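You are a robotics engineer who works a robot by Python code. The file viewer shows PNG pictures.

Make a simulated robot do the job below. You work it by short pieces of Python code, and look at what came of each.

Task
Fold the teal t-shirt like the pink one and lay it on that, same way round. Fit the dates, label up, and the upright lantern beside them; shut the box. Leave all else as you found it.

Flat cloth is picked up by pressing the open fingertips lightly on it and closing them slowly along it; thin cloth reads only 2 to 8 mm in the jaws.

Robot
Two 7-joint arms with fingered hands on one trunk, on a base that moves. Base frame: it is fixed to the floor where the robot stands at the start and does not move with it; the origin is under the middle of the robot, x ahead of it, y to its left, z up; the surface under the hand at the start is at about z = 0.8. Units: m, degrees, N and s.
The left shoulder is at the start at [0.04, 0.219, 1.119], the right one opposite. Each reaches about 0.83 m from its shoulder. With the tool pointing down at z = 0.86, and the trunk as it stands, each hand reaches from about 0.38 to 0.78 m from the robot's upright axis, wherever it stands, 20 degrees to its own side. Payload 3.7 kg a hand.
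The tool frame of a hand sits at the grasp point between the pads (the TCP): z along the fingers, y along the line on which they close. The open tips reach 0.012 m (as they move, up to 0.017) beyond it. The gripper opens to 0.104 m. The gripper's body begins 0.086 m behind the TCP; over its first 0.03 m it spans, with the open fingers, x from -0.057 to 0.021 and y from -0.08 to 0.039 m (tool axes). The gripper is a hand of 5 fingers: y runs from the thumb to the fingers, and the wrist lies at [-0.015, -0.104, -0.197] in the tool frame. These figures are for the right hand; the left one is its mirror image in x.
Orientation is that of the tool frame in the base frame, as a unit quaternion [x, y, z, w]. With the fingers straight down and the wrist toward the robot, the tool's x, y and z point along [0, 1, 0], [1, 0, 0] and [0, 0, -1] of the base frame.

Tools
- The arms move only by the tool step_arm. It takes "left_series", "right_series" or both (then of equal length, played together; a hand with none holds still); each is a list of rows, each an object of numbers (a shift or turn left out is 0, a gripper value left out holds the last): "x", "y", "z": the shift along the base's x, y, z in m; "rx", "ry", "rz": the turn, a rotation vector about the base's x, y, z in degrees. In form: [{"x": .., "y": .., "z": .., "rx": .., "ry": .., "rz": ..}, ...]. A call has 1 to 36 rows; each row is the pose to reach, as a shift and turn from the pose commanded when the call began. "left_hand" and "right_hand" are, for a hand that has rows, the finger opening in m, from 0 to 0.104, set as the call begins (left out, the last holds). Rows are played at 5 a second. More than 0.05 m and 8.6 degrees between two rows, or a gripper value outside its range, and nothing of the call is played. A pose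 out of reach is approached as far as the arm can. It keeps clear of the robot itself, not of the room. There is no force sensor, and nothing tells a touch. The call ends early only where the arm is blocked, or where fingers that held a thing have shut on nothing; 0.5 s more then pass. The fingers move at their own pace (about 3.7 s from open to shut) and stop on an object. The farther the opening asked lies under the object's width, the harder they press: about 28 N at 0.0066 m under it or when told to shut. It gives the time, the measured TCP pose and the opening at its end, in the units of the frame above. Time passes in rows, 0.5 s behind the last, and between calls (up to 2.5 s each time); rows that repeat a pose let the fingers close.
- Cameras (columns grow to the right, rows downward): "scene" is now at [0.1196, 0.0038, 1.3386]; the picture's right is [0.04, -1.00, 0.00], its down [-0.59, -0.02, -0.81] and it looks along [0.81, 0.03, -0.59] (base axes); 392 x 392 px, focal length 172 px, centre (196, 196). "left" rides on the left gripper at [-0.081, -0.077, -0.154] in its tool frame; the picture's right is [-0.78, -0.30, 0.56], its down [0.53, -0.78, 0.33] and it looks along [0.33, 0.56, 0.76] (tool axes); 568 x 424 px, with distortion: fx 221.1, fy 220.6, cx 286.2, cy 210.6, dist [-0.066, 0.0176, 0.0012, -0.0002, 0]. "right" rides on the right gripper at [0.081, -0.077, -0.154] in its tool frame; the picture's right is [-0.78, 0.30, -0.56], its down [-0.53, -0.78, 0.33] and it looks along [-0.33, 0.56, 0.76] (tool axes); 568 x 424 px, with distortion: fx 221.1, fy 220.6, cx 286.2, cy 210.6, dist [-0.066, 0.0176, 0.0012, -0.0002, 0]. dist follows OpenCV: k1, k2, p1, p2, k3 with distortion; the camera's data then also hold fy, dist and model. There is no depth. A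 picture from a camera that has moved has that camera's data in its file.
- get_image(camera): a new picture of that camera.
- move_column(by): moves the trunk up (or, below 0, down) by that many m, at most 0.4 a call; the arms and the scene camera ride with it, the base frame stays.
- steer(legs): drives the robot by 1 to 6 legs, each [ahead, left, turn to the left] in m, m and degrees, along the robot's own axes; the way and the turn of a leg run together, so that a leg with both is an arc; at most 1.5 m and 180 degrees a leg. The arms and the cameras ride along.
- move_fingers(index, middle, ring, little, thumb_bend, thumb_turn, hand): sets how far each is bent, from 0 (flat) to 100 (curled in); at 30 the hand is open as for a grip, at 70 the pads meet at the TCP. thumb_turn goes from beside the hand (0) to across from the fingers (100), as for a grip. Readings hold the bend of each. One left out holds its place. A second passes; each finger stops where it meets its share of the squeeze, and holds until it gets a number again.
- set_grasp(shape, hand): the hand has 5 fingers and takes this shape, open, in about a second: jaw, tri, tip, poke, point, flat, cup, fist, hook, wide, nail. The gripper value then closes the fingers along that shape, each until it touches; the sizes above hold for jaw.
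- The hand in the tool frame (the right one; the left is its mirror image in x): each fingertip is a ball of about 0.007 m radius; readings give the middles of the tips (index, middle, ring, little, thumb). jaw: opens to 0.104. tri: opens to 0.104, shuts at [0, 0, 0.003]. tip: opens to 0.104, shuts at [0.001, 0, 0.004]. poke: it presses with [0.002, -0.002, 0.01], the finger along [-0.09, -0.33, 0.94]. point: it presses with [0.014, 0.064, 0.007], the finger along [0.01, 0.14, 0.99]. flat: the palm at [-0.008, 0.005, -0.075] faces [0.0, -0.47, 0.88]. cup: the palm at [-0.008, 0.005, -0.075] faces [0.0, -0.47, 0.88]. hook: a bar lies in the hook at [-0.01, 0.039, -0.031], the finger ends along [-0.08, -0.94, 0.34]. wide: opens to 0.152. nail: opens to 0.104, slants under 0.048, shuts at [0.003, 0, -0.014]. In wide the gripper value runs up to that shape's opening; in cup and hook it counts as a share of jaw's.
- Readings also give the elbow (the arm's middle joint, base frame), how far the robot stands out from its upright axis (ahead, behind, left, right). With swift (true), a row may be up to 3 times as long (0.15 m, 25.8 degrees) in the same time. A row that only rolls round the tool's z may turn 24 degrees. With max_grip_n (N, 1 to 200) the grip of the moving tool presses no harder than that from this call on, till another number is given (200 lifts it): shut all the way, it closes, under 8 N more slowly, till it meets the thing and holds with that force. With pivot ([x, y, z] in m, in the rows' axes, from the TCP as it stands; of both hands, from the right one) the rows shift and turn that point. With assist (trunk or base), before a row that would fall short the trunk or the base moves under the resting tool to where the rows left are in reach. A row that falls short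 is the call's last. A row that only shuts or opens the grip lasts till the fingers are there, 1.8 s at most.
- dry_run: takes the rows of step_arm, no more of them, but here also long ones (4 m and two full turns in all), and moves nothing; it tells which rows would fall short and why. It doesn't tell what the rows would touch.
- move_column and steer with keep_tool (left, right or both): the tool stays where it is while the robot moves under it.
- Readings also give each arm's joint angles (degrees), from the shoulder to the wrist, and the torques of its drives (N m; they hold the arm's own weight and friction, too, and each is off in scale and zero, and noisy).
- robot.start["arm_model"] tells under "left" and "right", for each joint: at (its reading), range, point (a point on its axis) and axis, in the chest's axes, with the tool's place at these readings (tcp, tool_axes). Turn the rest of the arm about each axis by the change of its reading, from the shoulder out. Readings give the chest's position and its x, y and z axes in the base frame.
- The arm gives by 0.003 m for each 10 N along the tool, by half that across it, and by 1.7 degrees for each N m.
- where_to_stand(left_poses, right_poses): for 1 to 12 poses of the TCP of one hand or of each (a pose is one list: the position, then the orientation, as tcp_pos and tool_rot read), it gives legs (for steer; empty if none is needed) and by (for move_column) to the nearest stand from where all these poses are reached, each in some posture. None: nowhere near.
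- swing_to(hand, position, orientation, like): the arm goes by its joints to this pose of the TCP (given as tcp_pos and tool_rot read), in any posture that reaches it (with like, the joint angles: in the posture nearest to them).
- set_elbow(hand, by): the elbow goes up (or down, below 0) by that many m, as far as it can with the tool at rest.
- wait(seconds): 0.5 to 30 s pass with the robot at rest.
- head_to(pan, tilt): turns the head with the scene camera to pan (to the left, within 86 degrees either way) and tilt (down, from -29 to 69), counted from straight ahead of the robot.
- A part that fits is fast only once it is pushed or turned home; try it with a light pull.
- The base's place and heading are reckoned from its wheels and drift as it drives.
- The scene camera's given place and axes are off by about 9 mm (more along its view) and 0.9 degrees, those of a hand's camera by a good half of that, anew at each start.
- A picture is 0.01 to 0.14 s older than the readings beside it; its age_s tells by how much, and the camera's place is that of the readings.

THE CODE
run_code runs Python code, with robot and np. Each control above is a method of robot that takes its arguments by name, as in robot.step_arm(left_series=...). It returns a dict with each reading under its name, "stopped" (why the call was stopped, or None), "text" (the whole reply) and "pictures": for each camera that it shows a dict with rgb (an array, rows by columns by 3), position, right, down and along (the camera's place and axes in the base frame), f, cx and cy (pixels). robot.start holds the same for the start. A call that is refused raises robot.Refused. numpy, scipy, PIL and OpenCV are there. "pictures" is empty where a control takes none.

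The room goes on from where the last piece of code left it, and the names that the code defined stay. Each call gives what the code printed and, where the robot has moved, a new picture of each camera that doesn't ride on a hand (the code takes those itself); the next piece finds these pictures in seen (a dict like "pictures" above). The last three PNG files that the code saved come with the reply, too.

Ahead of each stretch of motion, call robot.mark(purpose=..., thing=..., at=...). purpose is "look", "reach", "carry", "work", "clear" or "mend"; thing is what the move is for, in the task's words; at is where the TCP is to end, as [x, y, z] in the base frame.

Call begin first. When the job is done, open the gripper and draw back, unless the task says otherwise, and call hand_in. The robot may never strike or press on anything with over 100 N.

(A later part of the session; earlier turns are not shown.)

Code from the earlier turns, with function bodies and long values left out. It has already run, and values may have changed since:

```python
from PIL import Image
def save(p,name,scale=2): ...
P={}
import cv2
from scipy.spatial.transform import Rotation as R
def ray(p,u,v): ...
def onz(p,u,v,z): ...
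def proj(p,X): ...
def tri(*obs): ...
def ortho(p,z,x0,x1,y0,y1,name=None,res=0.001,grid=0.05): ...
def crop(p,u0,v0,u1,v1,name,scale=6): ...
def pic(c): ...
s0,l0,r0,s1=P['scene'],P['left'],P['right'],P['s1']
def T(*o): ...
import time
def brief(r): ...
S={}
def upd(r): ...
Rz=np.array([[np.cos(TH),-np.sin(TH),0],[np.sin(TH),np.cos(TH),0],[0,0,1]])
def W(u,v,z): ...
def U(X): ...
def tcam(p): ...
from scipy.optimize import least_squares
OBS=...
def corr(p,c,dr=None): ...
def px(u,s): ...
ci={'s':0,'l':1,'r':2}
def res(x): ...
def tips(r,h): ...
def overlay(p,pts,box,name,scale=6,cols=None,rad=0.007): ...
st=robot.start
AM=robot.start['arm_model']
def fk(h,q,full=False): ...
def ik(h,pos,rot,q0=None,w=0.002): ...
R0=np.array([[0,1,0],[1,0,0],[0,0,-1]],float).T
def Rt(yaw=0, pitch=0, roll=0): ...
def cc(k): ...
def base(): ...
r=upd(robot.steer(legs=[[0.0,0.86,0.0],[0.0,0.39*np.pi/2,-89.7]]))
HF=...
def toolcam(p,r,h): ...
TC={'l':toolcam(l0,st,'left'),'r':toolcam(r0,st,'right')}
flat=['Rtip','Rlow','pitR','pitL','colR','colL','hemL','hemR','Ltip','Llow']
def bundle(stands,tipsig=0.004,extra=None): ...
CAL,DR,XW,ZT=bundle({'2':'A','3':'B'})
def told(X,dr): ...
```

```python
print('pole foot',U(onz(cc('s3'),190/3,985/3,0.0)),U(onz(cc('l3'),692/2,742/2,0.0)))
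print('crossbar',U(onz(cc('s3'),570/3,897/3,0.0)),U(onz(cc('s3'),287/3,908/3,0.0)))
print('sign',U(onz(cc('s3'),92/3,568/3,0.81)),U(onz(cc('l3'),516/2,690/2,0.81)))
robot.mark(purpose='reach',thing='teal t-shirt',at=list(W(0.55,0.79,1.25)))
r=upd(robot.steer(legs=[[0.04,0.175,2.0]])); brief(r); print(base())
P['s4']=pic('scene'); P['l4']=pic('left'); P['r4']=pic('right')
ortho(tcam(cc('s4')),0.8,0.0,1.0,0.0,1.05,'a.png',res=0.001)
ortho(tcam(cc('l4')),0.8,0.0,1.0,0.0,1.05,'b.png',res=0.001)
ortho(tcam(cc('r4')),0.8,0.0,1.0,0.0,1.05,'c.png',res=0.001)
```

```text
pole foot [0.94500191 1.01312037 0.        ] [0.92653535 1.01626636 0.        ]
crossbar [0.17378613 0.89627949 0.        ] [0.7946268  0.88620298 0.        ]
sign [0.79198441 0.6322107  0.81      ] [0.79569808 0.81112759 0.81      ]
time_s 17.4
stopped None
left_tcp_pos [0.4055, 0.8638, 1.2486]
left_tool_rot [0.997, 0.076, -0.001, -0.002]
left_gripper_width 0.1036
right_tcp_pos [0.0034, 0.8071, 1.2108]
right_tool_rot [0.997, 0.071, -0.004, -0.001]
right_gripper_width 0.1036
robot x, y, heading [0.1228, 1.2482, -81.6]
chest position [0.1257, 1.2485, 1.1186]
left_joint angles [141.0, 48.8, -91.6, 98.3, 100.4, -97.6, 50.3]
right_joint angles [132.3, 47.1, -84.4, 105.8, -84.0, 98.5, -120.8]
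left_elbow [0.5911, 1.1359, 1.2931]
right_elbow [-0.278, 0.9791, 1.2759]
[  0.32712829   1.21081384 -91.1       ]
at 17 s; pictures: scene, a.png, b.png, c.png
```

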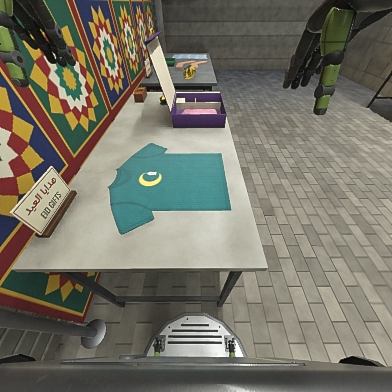

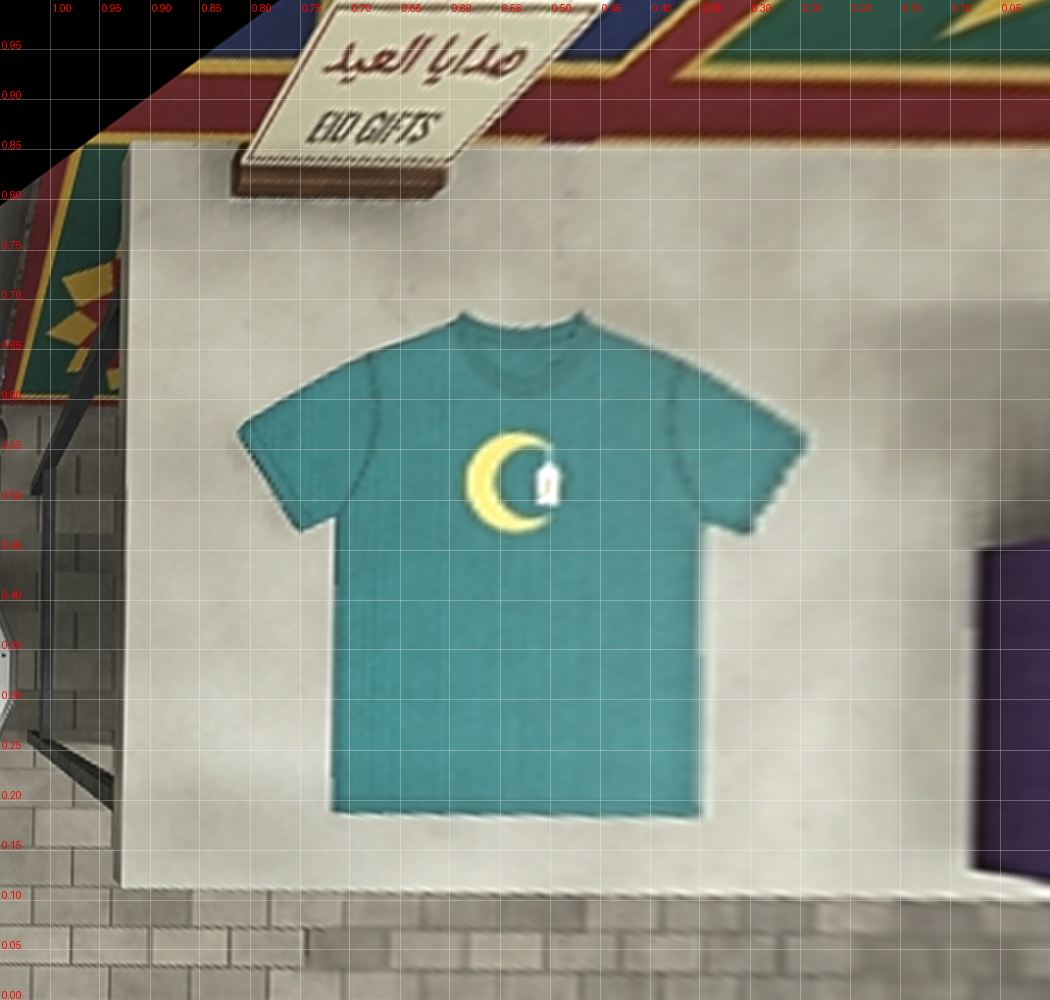

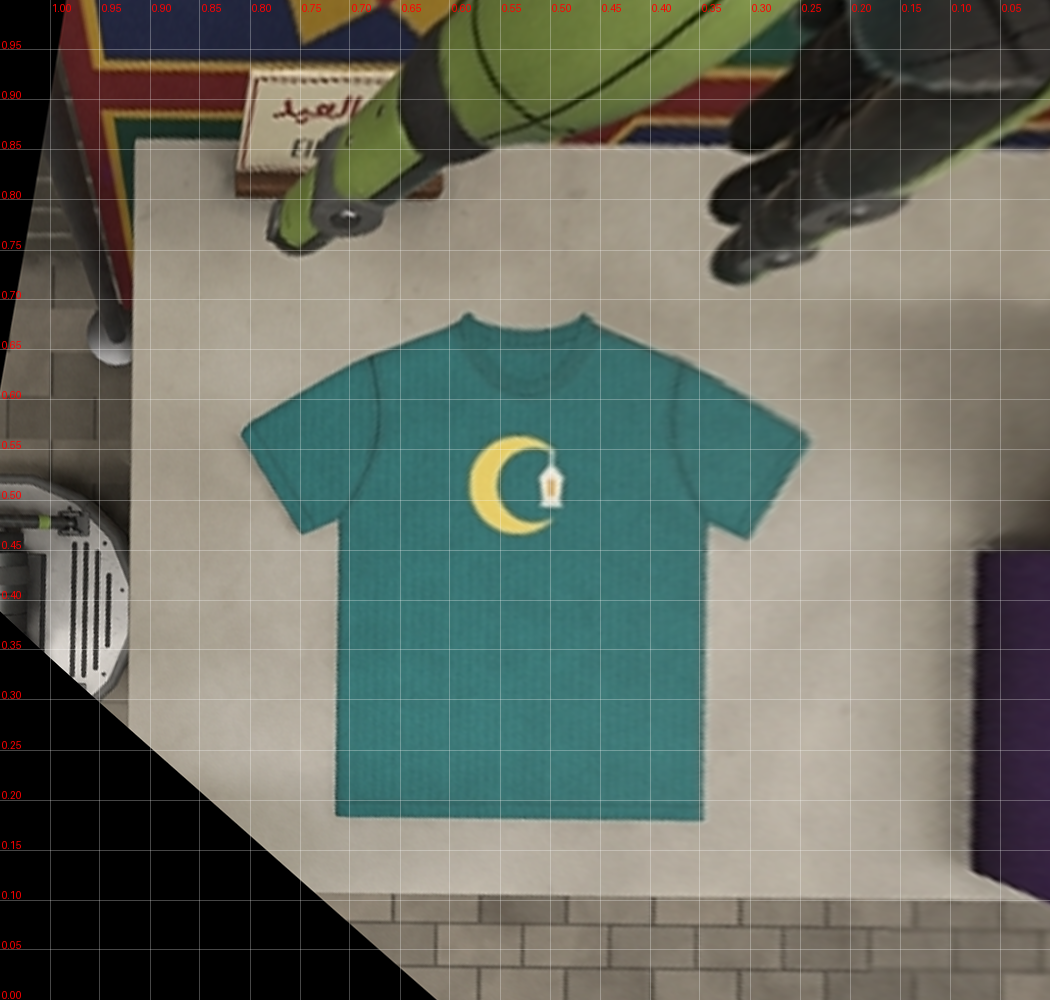

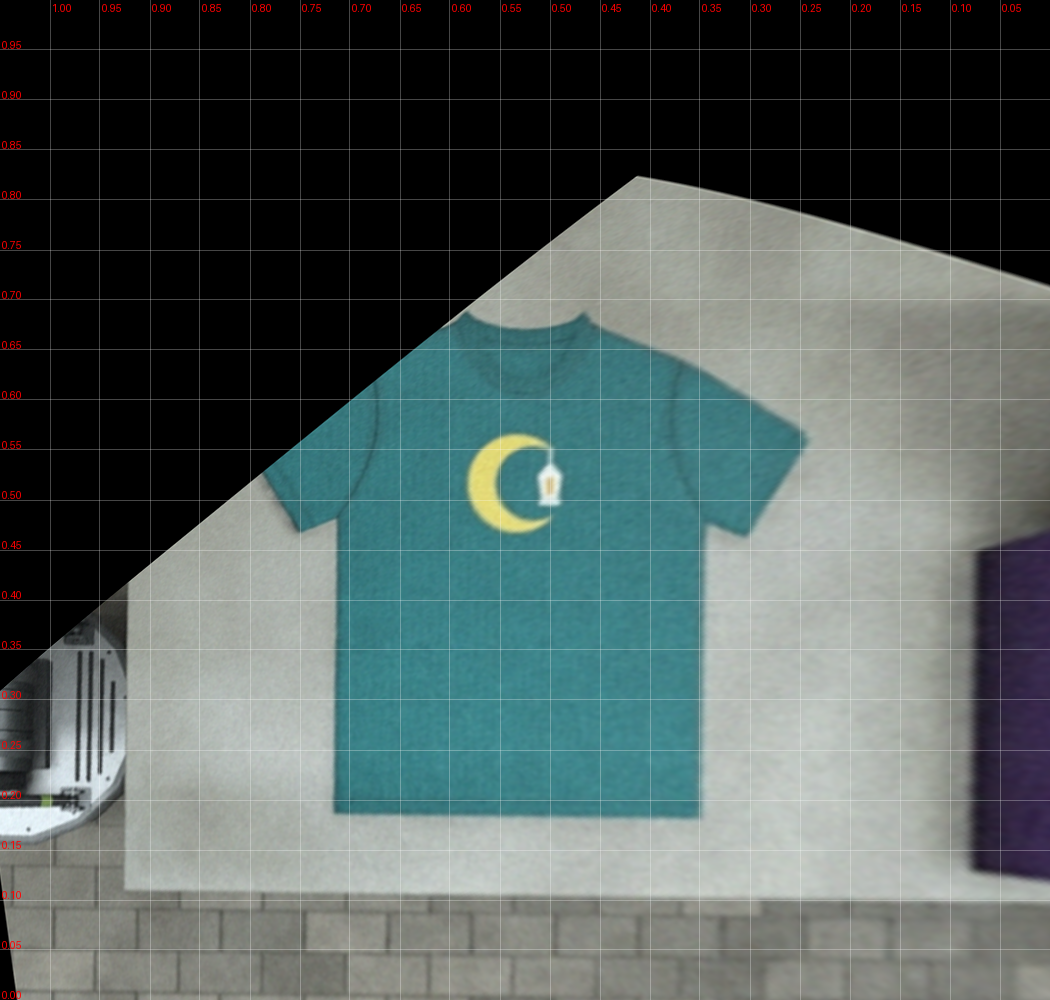

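```python
def zoom(p,X,name,half=50,scale=10,gain=1.0):
    u,v=proj(p,X)[0]; u=int(u);v=int(v)
    im=np.asarray(Image.fromarray(np.asarray(p['rgb']).astype('uint8')).crop((u-half,v-half,u+half,v+half)).resize((2*half*scale,)*2,Image.BICUBIC)).astype(float)
    Image.fromarray(np.clip(im*gain,0,255).astype('uint8')).save(name)
zoom(cc('l4'),W(0.62,0.58,0.8),'a.png',half=60,scale=9,gain=1.7)
zoom(cc('r2'),W(0.55,0.33,0.8),'b.png',half=50,scale=10,gain=1.4)
zoom(cc('r4'),W(0.2,0.56,0.8),'c.png',half=80,scale=7,gain=1.3)
```

```text
at 17 s; pictures: a.png, b.png, c.png
```

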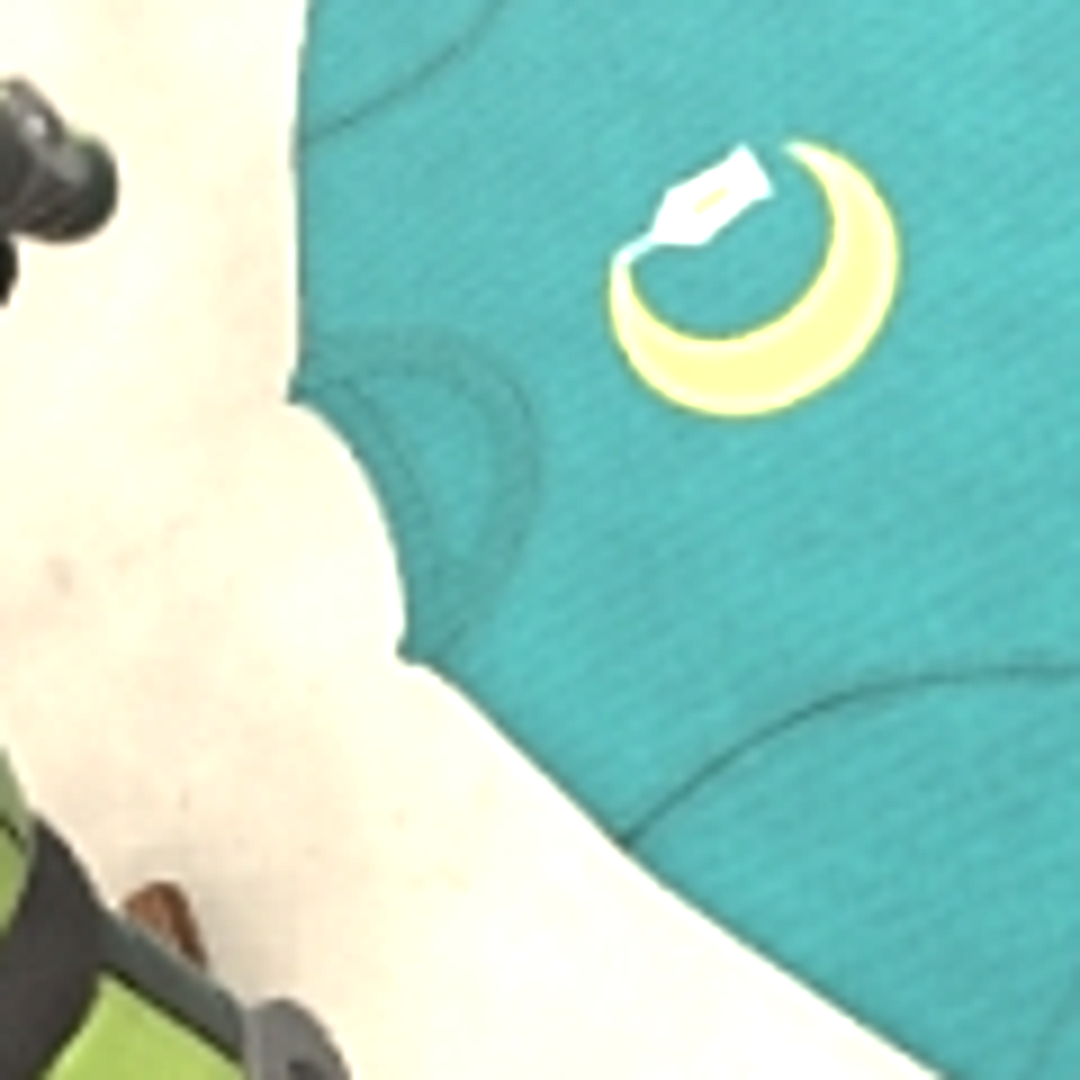

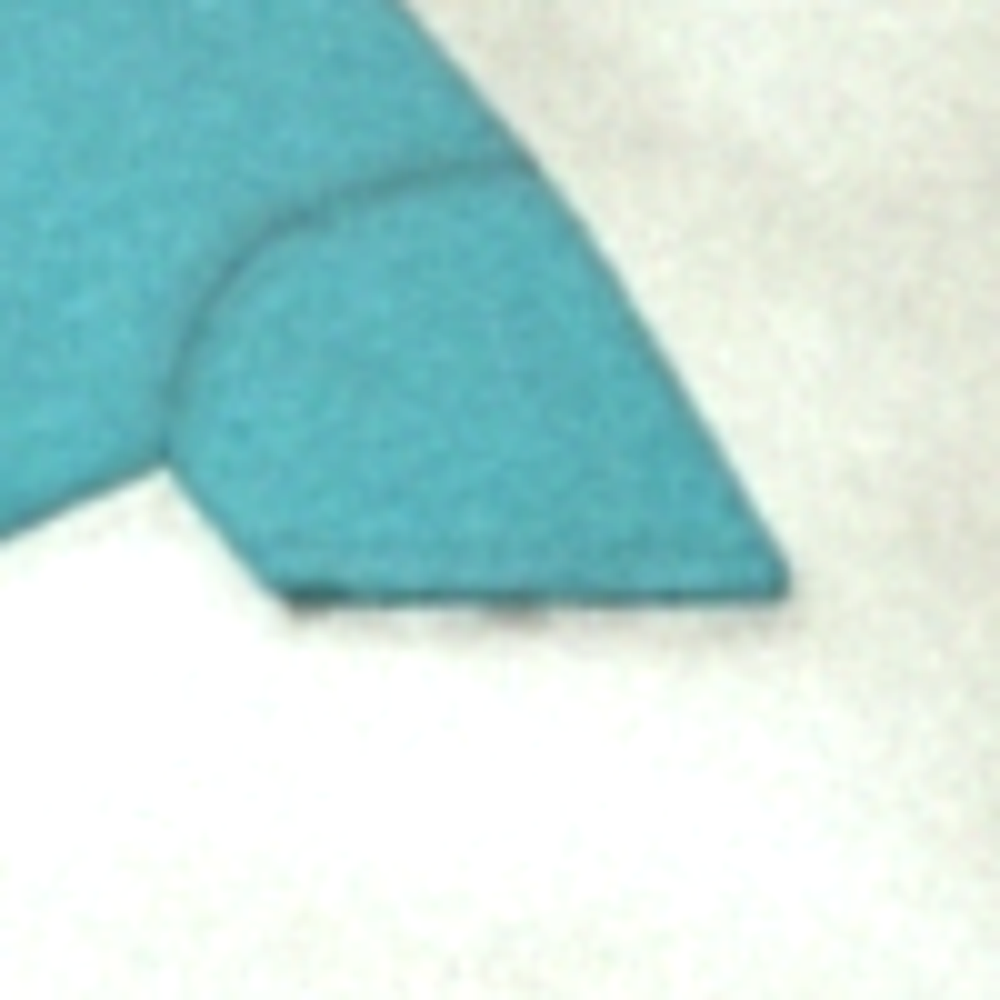

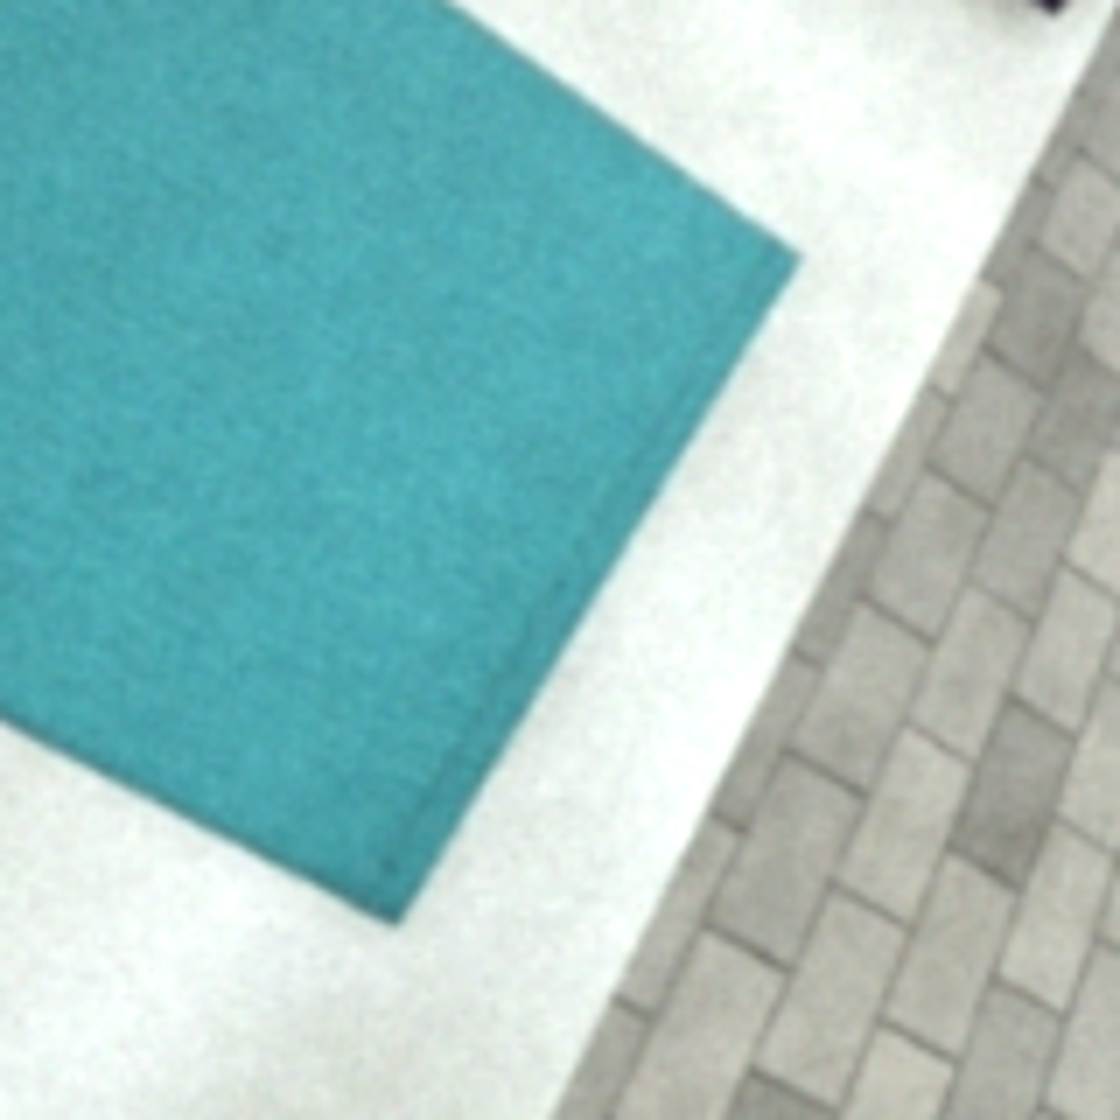

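```python
def sweep(keys,x0,x1,y0,y1,zs):
    out=[]
    for z in zs:
        ims=[]
        for k in keys:
            q=corr(P[k],CAL[ci[k[0]]],DR['A'] if k[1]=='2' else None)
            a=np.asarray(ortho(tcam(q),z,x0,x1,y0,y1,grid=0)).astype(float)
            a=cv2.GaussianBlur(a[...,1],(0,0),2); ims.append((a-a.mean())/a.std())
        out.append((round(z,3),round(np.mean([np.mean(a*b) for i,a in enumerate(ims) for b in ims[i+1:]]),3)))
    return out
print(sweep(['s0','s2','l2','r2','s1'],0.225,0.35,-0.1,0.04,np.arange(0.795,0.84,0.003)))
ims=[ortho(tcam(corr(P[k],CAL[ci[k[0]]],DR['A'] if k[1]=='2' else None)),0.812,0.13,0.5,-0.28,0.12,res=0.0006,grid=0.05) for k in ['l2','r2']]
Image.fromarray(np.hstack([np.asarray(i) for i in ims])).save('a.png')
```

```text
[(np.float64(0.795), np.float64(0.737)), (np.float64(0.798), np.float64(0.781)), (np.float64(0.801), np.float64(0.825)), (np.float64(0.804), np.float64(0.869)), (np.float64(0.807), np.float64(0.91)), (np.float64(0.81), np.float64(0.944)), (np.float64(0.813), np.float64(0.966)), (np.float64(0.816), np.float64(0.977)), (np.float64(0.819), np.float64(0.976)), (np.float64(0.822), np.float64(0.963)), (np.float64(0.825), np.float64(0.942)), (np.float64(0.828), np.float64(0.914)), (np.float64(0.831), np.float64(0.881)), (np.float64(0.834), np.float64(0.845)), (np.float64(0.837), np.float64(0.807))]
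at 17 s; pictures: a.png
```

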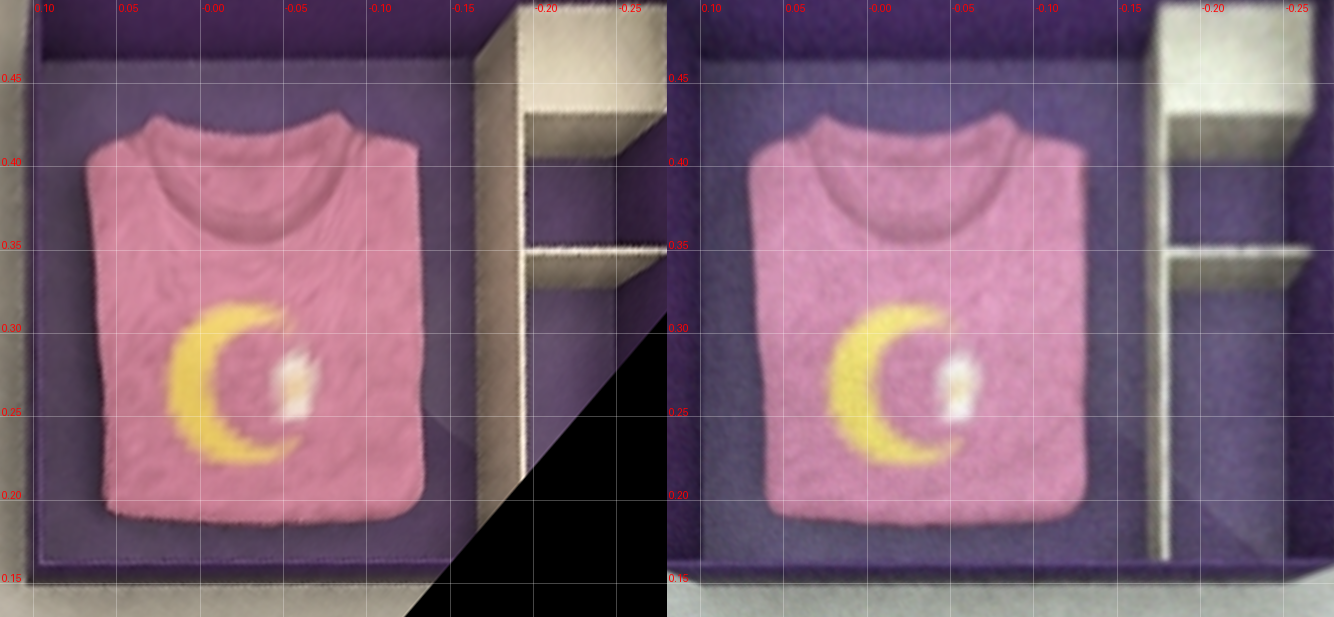

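```python
from scipy.spatial.transform import Slerp
CMD={}
def sync(hs=('left','right')):
    for h in hs: CMD[h]=(U(S[h+'_tcp_pos']),Rz.T@R.from_quat(S[h+'_tool_rot']).as_matrix())
def meas(h): return U(S[h+'_tcp_pos']),Rz.T@R.from_quat(S[h+'_tool_rot']).as_matrix()
def ang(A,B): return np.degrees(np.linalg.norm(R.from_matrix(A@B.T).as_rotvec()))
def plan(way,step=0.04,turn=7.0):
    # way: list of dicts {'left':(pos,rot),'right':(pos,rot),'n':rows or 'step':m}
    hs=[h for h in('left','right') if any(h in w for w in way)]
    cur={h:CMD[h] for h in hs}; out={h:[] for h in hs}
    for w in way:
        tg={h:((np.array(w[h][0],float),w[h][1] if w[h][1] is not None else cur[h][1]) if h in w else cur[h]) for h in hs}
        n=max([1,w.get('n',1)]+[int(np.ceil(max(np.linalg.norm(tg[h][0]-cur[h][0])/w.get('step',step),ang(tg[h][1],cur[h][1])/turn)-1e-6)) for h in hs])
        for h in hs:
            sl=Slerp([0,1],R.from_matrix([cur[h][1],tg[h][1]]))
            for i in range(1,n+1): out[h].append((cur[h][0]+(tg[h][0]-cur[h][0])*i/n,sl(i/n).as_matrix()))
        cur=tg
    return out
def rows(h,poses):
    p0,r0=CMD[h]; o=[]
    for p,r_ in poses:
        d=Rz@(p-p0); w=Rz@np.degrees(R.from_matrix(r_@r0.T).as_rotvec())
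        o.append(dict(x=float(d[0]),y=float(d[1]),z=float(d[2]),rx=float(w[0]),ry=float(w[1]),rz=float(w[2])))
    return o
def dry(way,**k):
    pl=plan(way,**k); r=robot.dry_run(**{h+'_series':rows(h,pl[h]) for h in pl}); print(len(list(pl.values())[0]),'rows:',r['text']); return r
def status():
    for h in('left','right'):
        p,r_=meas(h)
        print(h,'pos',p.round(4),'err',((p-CMD[h][0])*1000).round(1),'ang',round(ang(r_,CMD[h][1]),1),'w',S[h+'_gripper_width'],'elbow',U(S[h+'_elbow']).round(3),'q',S[h+'_joint angles'],'tq',S[h+'_joint torques'])
    print('t',S['time_s'],'chest z',S['chest position'][2],'stopped',S['stopped'])
def go(way,step=0.04,turn=7.0,quiet=False,**kw):
    pl=plan(way,step,turn); n=len(list(pl.values())[0]); t=time.time()
    for i in range(0,n,36):
        r=upd(robot.step_arm(**{h+'_series':rows(h,pl[h][i:i+36]) for h in pl},**kw))
        if r['stopped']:
            print('STOPPED',r['stopped']); print(r['text'][:600]); sync(list(pl)); break
        for h in pl: CMD[h]=pl[h][i:i+36][-1]
    if not quiet: status(); print('wall',round(time.time()-t,1))
    return r
def snap(k,cams='slr'):
    for c in cams: P[c+k]=pic({'s':'scene','l':'left','r':'right'}[c])
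sync()
HD=-90.8
gL=np.array([0.636,0.627,0.8]); gR=np.array([0.205,0.632,0.8]); up=np.array([0,0,1.0])
way=[{'left':(gL+0.04*up,Rt(HD)),'right':(gR+0.04*up,Rt(HD))}]
d=dry(way)
test=way+[{'left':(gL+0.012*up,Rt(HD)),'right':(gR+0.012*up,Rt(HD))},
 {'left':([0.636,0.64,1.17],Rt(HD,25)),'right':([0.205,0.645,1.17],Rt(HD,25))},
 {'left':([0.636,0.45,0.97],Rt(HD,25)),'right':([0.205,0.455,0.97],Rt(HD,25))},
 {'left':([0.636,0.63,0.82],Rt(HD,25)),'right':([0.205,0.635,0.82],Rt(HD,25))}]
d=dry(test,step=0.1,turn=20)
```

```text
12 rows: every row is in reach
left fingertips at the last pose, as now bent (base frame): [[0.525, 0.667, 0.838], [0.542, 0.668, 0.837], [0.559, 0.67, 0.841], [0.574, 0.675, 0.86], [0.514, 0.783, 0.839]]
right fingertips at the last pose, as now bent (base frame): [[0.112, 0.602, 0.838], [0.095, 0.598, 0.837], [0.078, 0.596, 0.841], [0.063, 0.595, 0.86], [0.088, 0.717, 0.839]]
16 rows: every row is in reach
left fingertips at the last pose, as now bent (base frame): [[0.524, 0.674, 0.843], [0.541, 0.675, 0.843], [0.558, 0.678, 0.847], [0.571, 0.691, 0.863], [0.514, 0.78, 0.794]]
right fingertips at the last pose, as now bent (base frame): [[0.111, 0.609, 0.843], [0.094, 0.605, 0.842], [0.077, 0.604, 0.846], [0.061, 0.611, 0.862], [0.088, 0.713, 0.794]]
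at 17 s; pictures: scene
```

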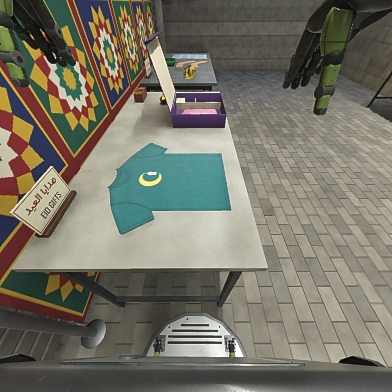

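```python
robot.mark(purpose='reach',thing='teal t-shirt',at=list(W(*gL)))
r=go(way,left_hand=0.07,right_hand=0.07)
print(S['left_fingertips'],S['right_fingertips'],S['left_bend'],S['right_bend'])
snap('5'); save(P['l5'],'a.png'); save(P['r5'],'b.png'); save(P['s5'],'c.png',3)
```

```text
left pos [0.6352 0.6279 0.8414] err [-0.8  0.9  1.4] ang 0.1 w 0.0691 elbow [0.799 0.973 1.13 ] q [95.1, 56.5, -112.1, 92.1, 62.4, -44.2, 51.5] tq [14.28, -0.9, 7.18, -0.23, -0.28, 0.63, -0.08]
right pos [0.2043 0.6327 0.8408] err [-0.7  0.7  0.8] ang 0.3 w 0.0694 elbow [-0.044  0.899  1.116] q [90.1, 31.3, -105.1, 92.3, -127.7, 60.6, -104.8] tq [16.57, 0.45, 6.65, -0.13, -0.64, -0.23, 0.0]
t 20.9 chest z 1.1199 stopped None
wall 2.7
[[-0.0067, 0.042, 0.0042], [0.0108, 0.0421, 0.0039], [0.0265, 0.0432, 0.0006], [0.0421, 0.0452, -0.0124], [-0.0003, -0.0429, 0.0024]] [[0.0064, 0.0419, 0.0045], [-0.0115, 0.0416, 0.0038], [-0.0268, 0.0421, 0.0], [-0.0418, 0.0452, -0.0122], [0.0007, -0.0433, 0.003]] [43.0, 43.0, 43.0, 43.0, 43.0, 99.0] [43.0, 43.0, 43.0, 43.0, 43.0, 99.0]
at 21 s; pictures: scene, a.png, b.png, c.png
```

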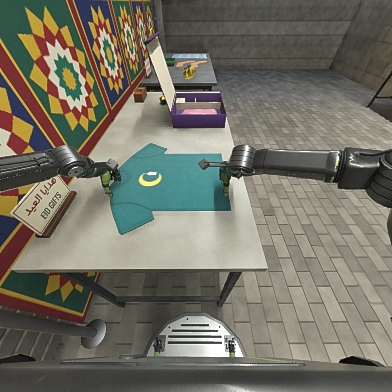

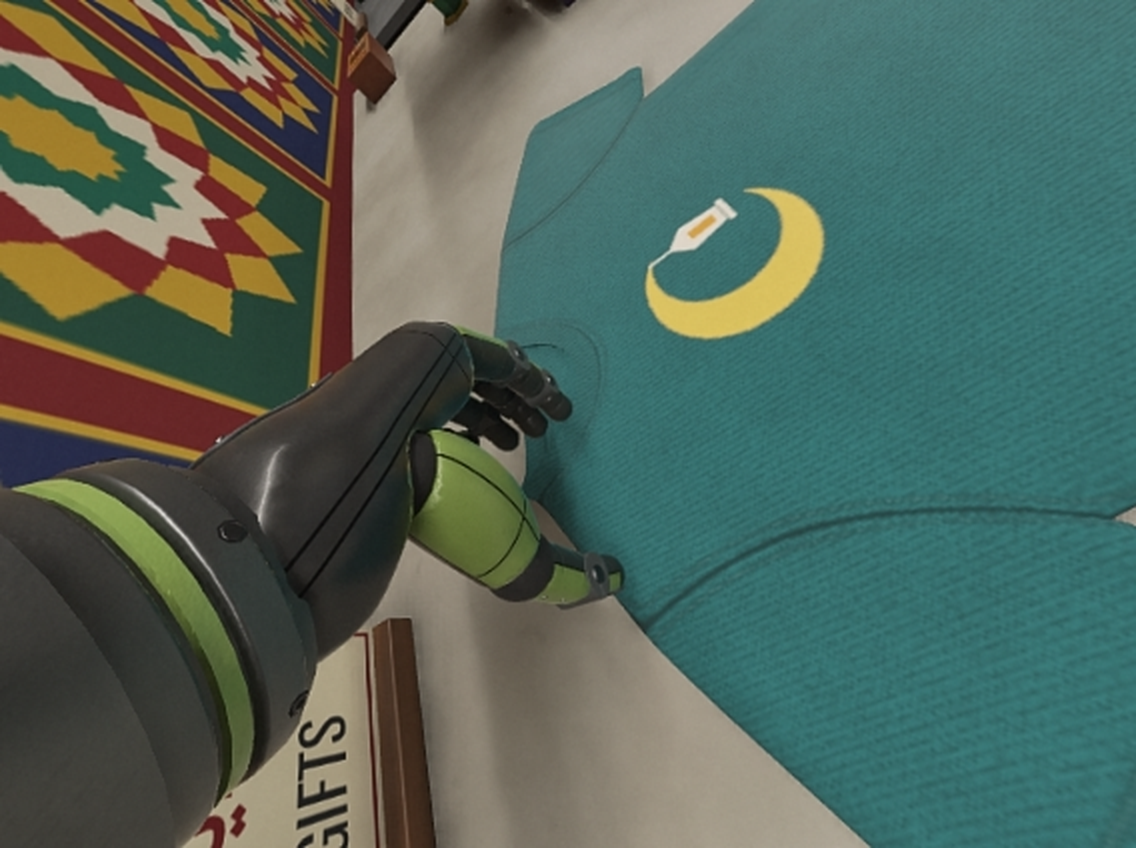

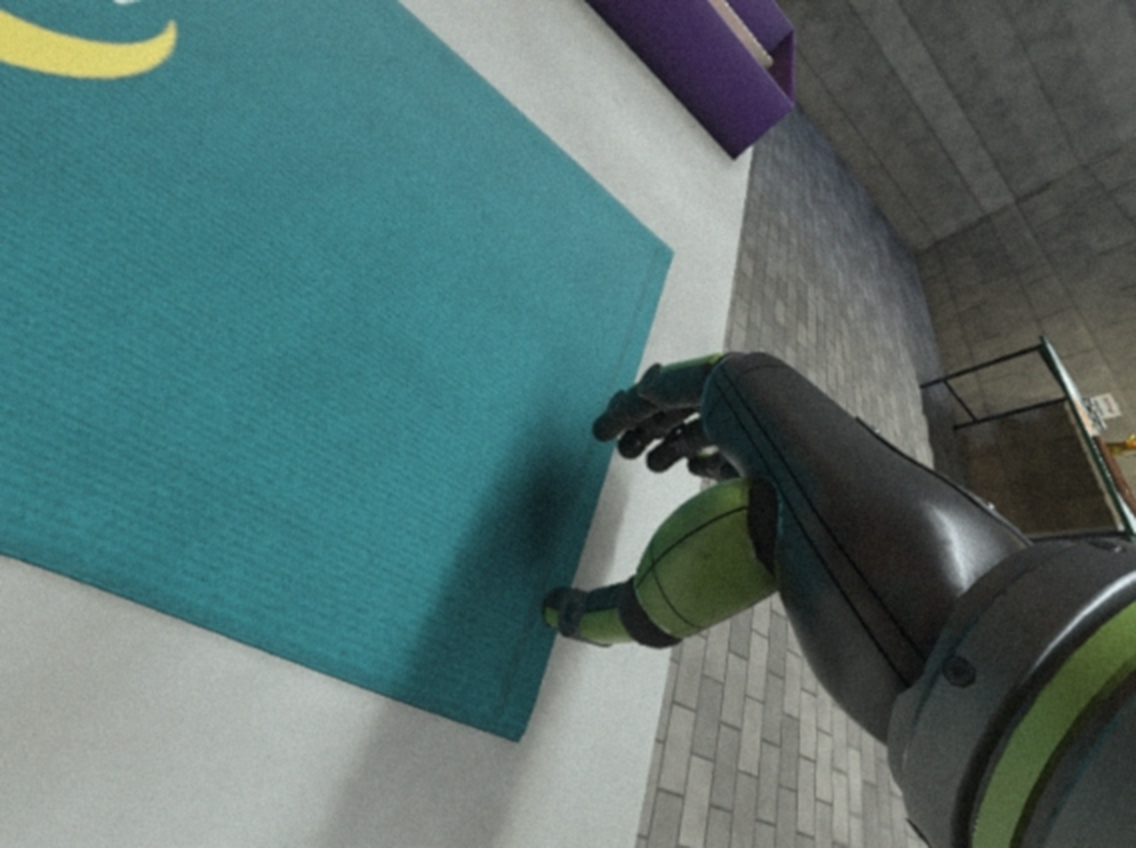

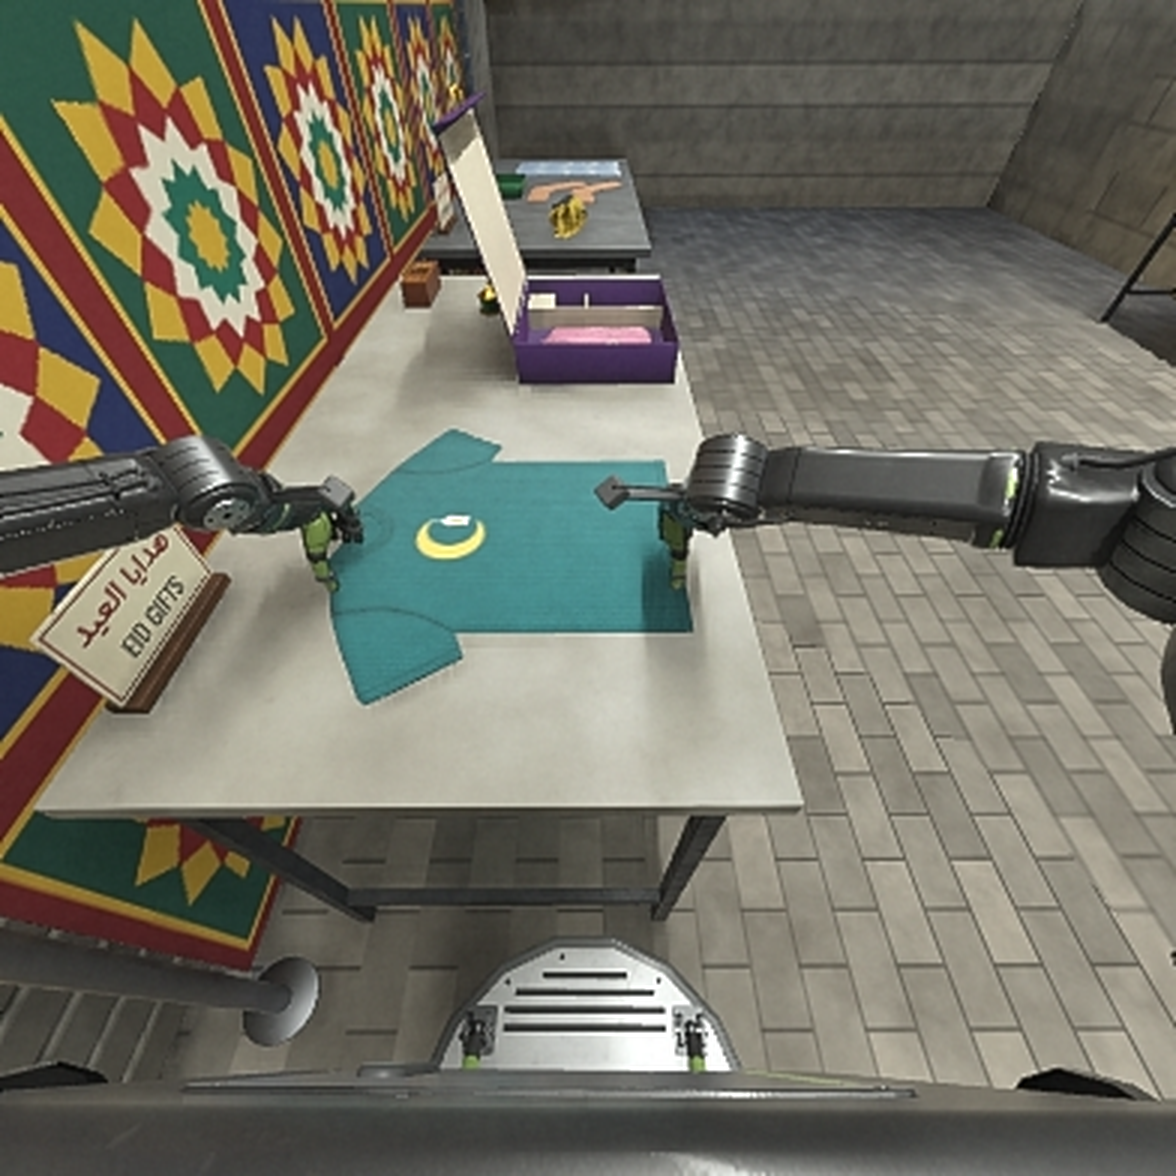

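```python
def sweep2(keys,x0,x1,y0,y1,zs,ch=0):
    out=[]
    for z in zs:
        ims=[]
        for k in keys:
            a=np.asarray(ortho(tcam(cc(k)),z,x0,x1,y0,y1,grid=0)).astype(float)
            a=cv2.GaussianBlur(a[...,ch],(0,0),2); ims.append((a-a.mean())/a.std())
        out.append(float(np.mean([np.mean(a*b) for i,a in enumerate(ims) for b in ims[i+1:]])))
    return round(float(zs[int(np.argmax(out))]),4),round(max(out),3)
zs=np.arange(0.78,0.82,0.001)
print(sweep2(['l4','l5'],0.45,0.58,0.47,0.6,zs),sweep2(['r4','r5'],0.22,0.36,0.68,0.74,zs),sweep2(['r4','r5'],0.16,0.3,0.32,0.45,zs))
ims=[ortho(tcam(cc(k)),0.8,0.1,0.75,0.3,0.85,res=0.0008,grid=0.05) for k in ['l5','r5']]
Image.fromarray(np.hstack([np.asarray(i) for i in ims])).save('a.png')
zoom(cc('l5'),W(0.63,0.55,0.8),'b.png',half=60,scale=9,gain=1.8)
```

```text
(0.799, 0.99) (0.807, 0.944) (0.806, 0.997)
at 21 s; pictures: a.png, b.png
```

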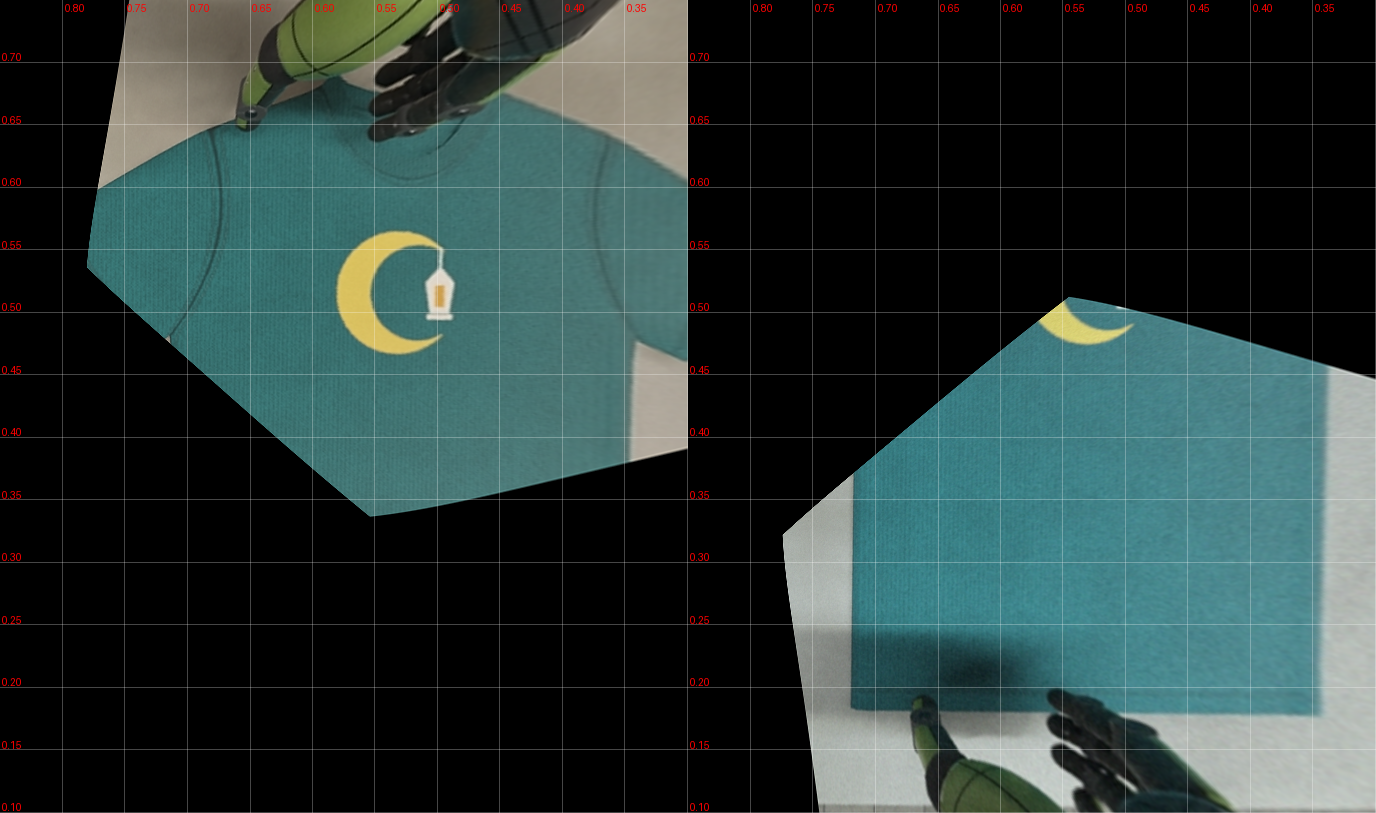

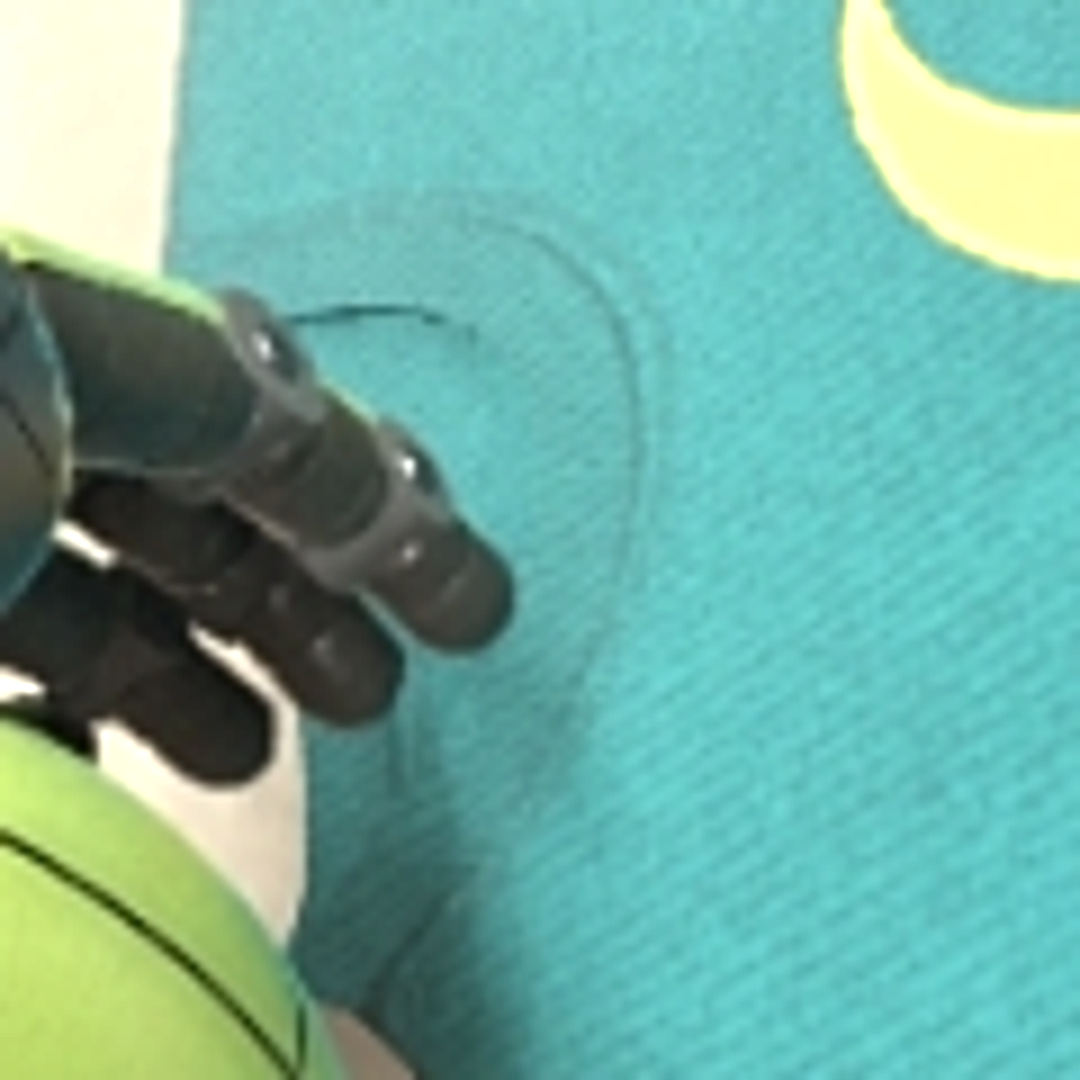

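```python
def force(h,tq0):
    q=S[h+'_joint angles']; p,r_,pts,ax=fk(h,q,True)
    J=np.array([np.cross(ax[i],p-pts[i]) for i in range(7)])
    d=np.array(S[h+'_joint torques'])-np.array(tq0)
    return -np.linalg.lstsq(J,d,rcond=None)[0].round(1)
robot.mark(purpose='reach',thing='teal t-shirt',at=list(W(*gL)))
TQ={h:S[h+'_joint torques'] for h in('left','right')}
r=go([{'left':([0.636,0.627,0.818],None),'right':([0.205,0.632,0.821],None),'step':0.012},{'left':([0.636,0.627,0.810],None),'right':([0.205,0.632,0.814],None),'step':0.004}])
print([force(h,TQ[h]) for h in TQ]); print(S['left_fingertips'],S['right_fingertips'])
snap('6','lr'); crop(P['l6'],220,160,380,340,'a.png'); crop(P['r6'],220,160,380,340,'b.png')
```

```text
left pos [0.6347 0.6277 0.813 ] err [-1.3  0.7  3. ] ang 0.2 w 0.069 elbow [0.795 0.968 1.117] q [91.1, 55.5, -112.0, 90.4, 58.7, -41.3, 54.0] tq [12.54, -0.1, 5.93, -0.4, -0.3, 0.5, -0.05]
right pos [0.2039 0.633  0.8148] err [-1.1  1.   0.8] ang 0.3 w 0.0694 elbow [-0.042  0.897  1.102] q [87.3, 30.7, -106.0, 90.9, -130.7, 58.7, -103.3] tq [15.89, -0.21, 5.97, -0.15, -0.73, -0.31, 0.06]
t 22.0 chest z 1.1199 stopped None
wall 6.8
[array([ 0.5, -1. ,  2.7]), array([-1.4, -1.2,  2.4])]
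[[-0.0067, 0.042, 0.0042], [0.0108, 0.0421, 0.0039], [0.0265, 0.0432, 0.0006], [0.0421, 0.0452, -0.0124], [-0.0003, -0.0429, 0.0024]] [[0.0064, 0.0419, 0.0045], [-0.0115, 0.0416, 0.0038], [-0.0268, 0.0421, 0.0], [-0.0418, 0.0452, -0.0122], [0.0007, -0.0433, 0.003]]
at 22 s; pictures: scene, a.png, b.png
```

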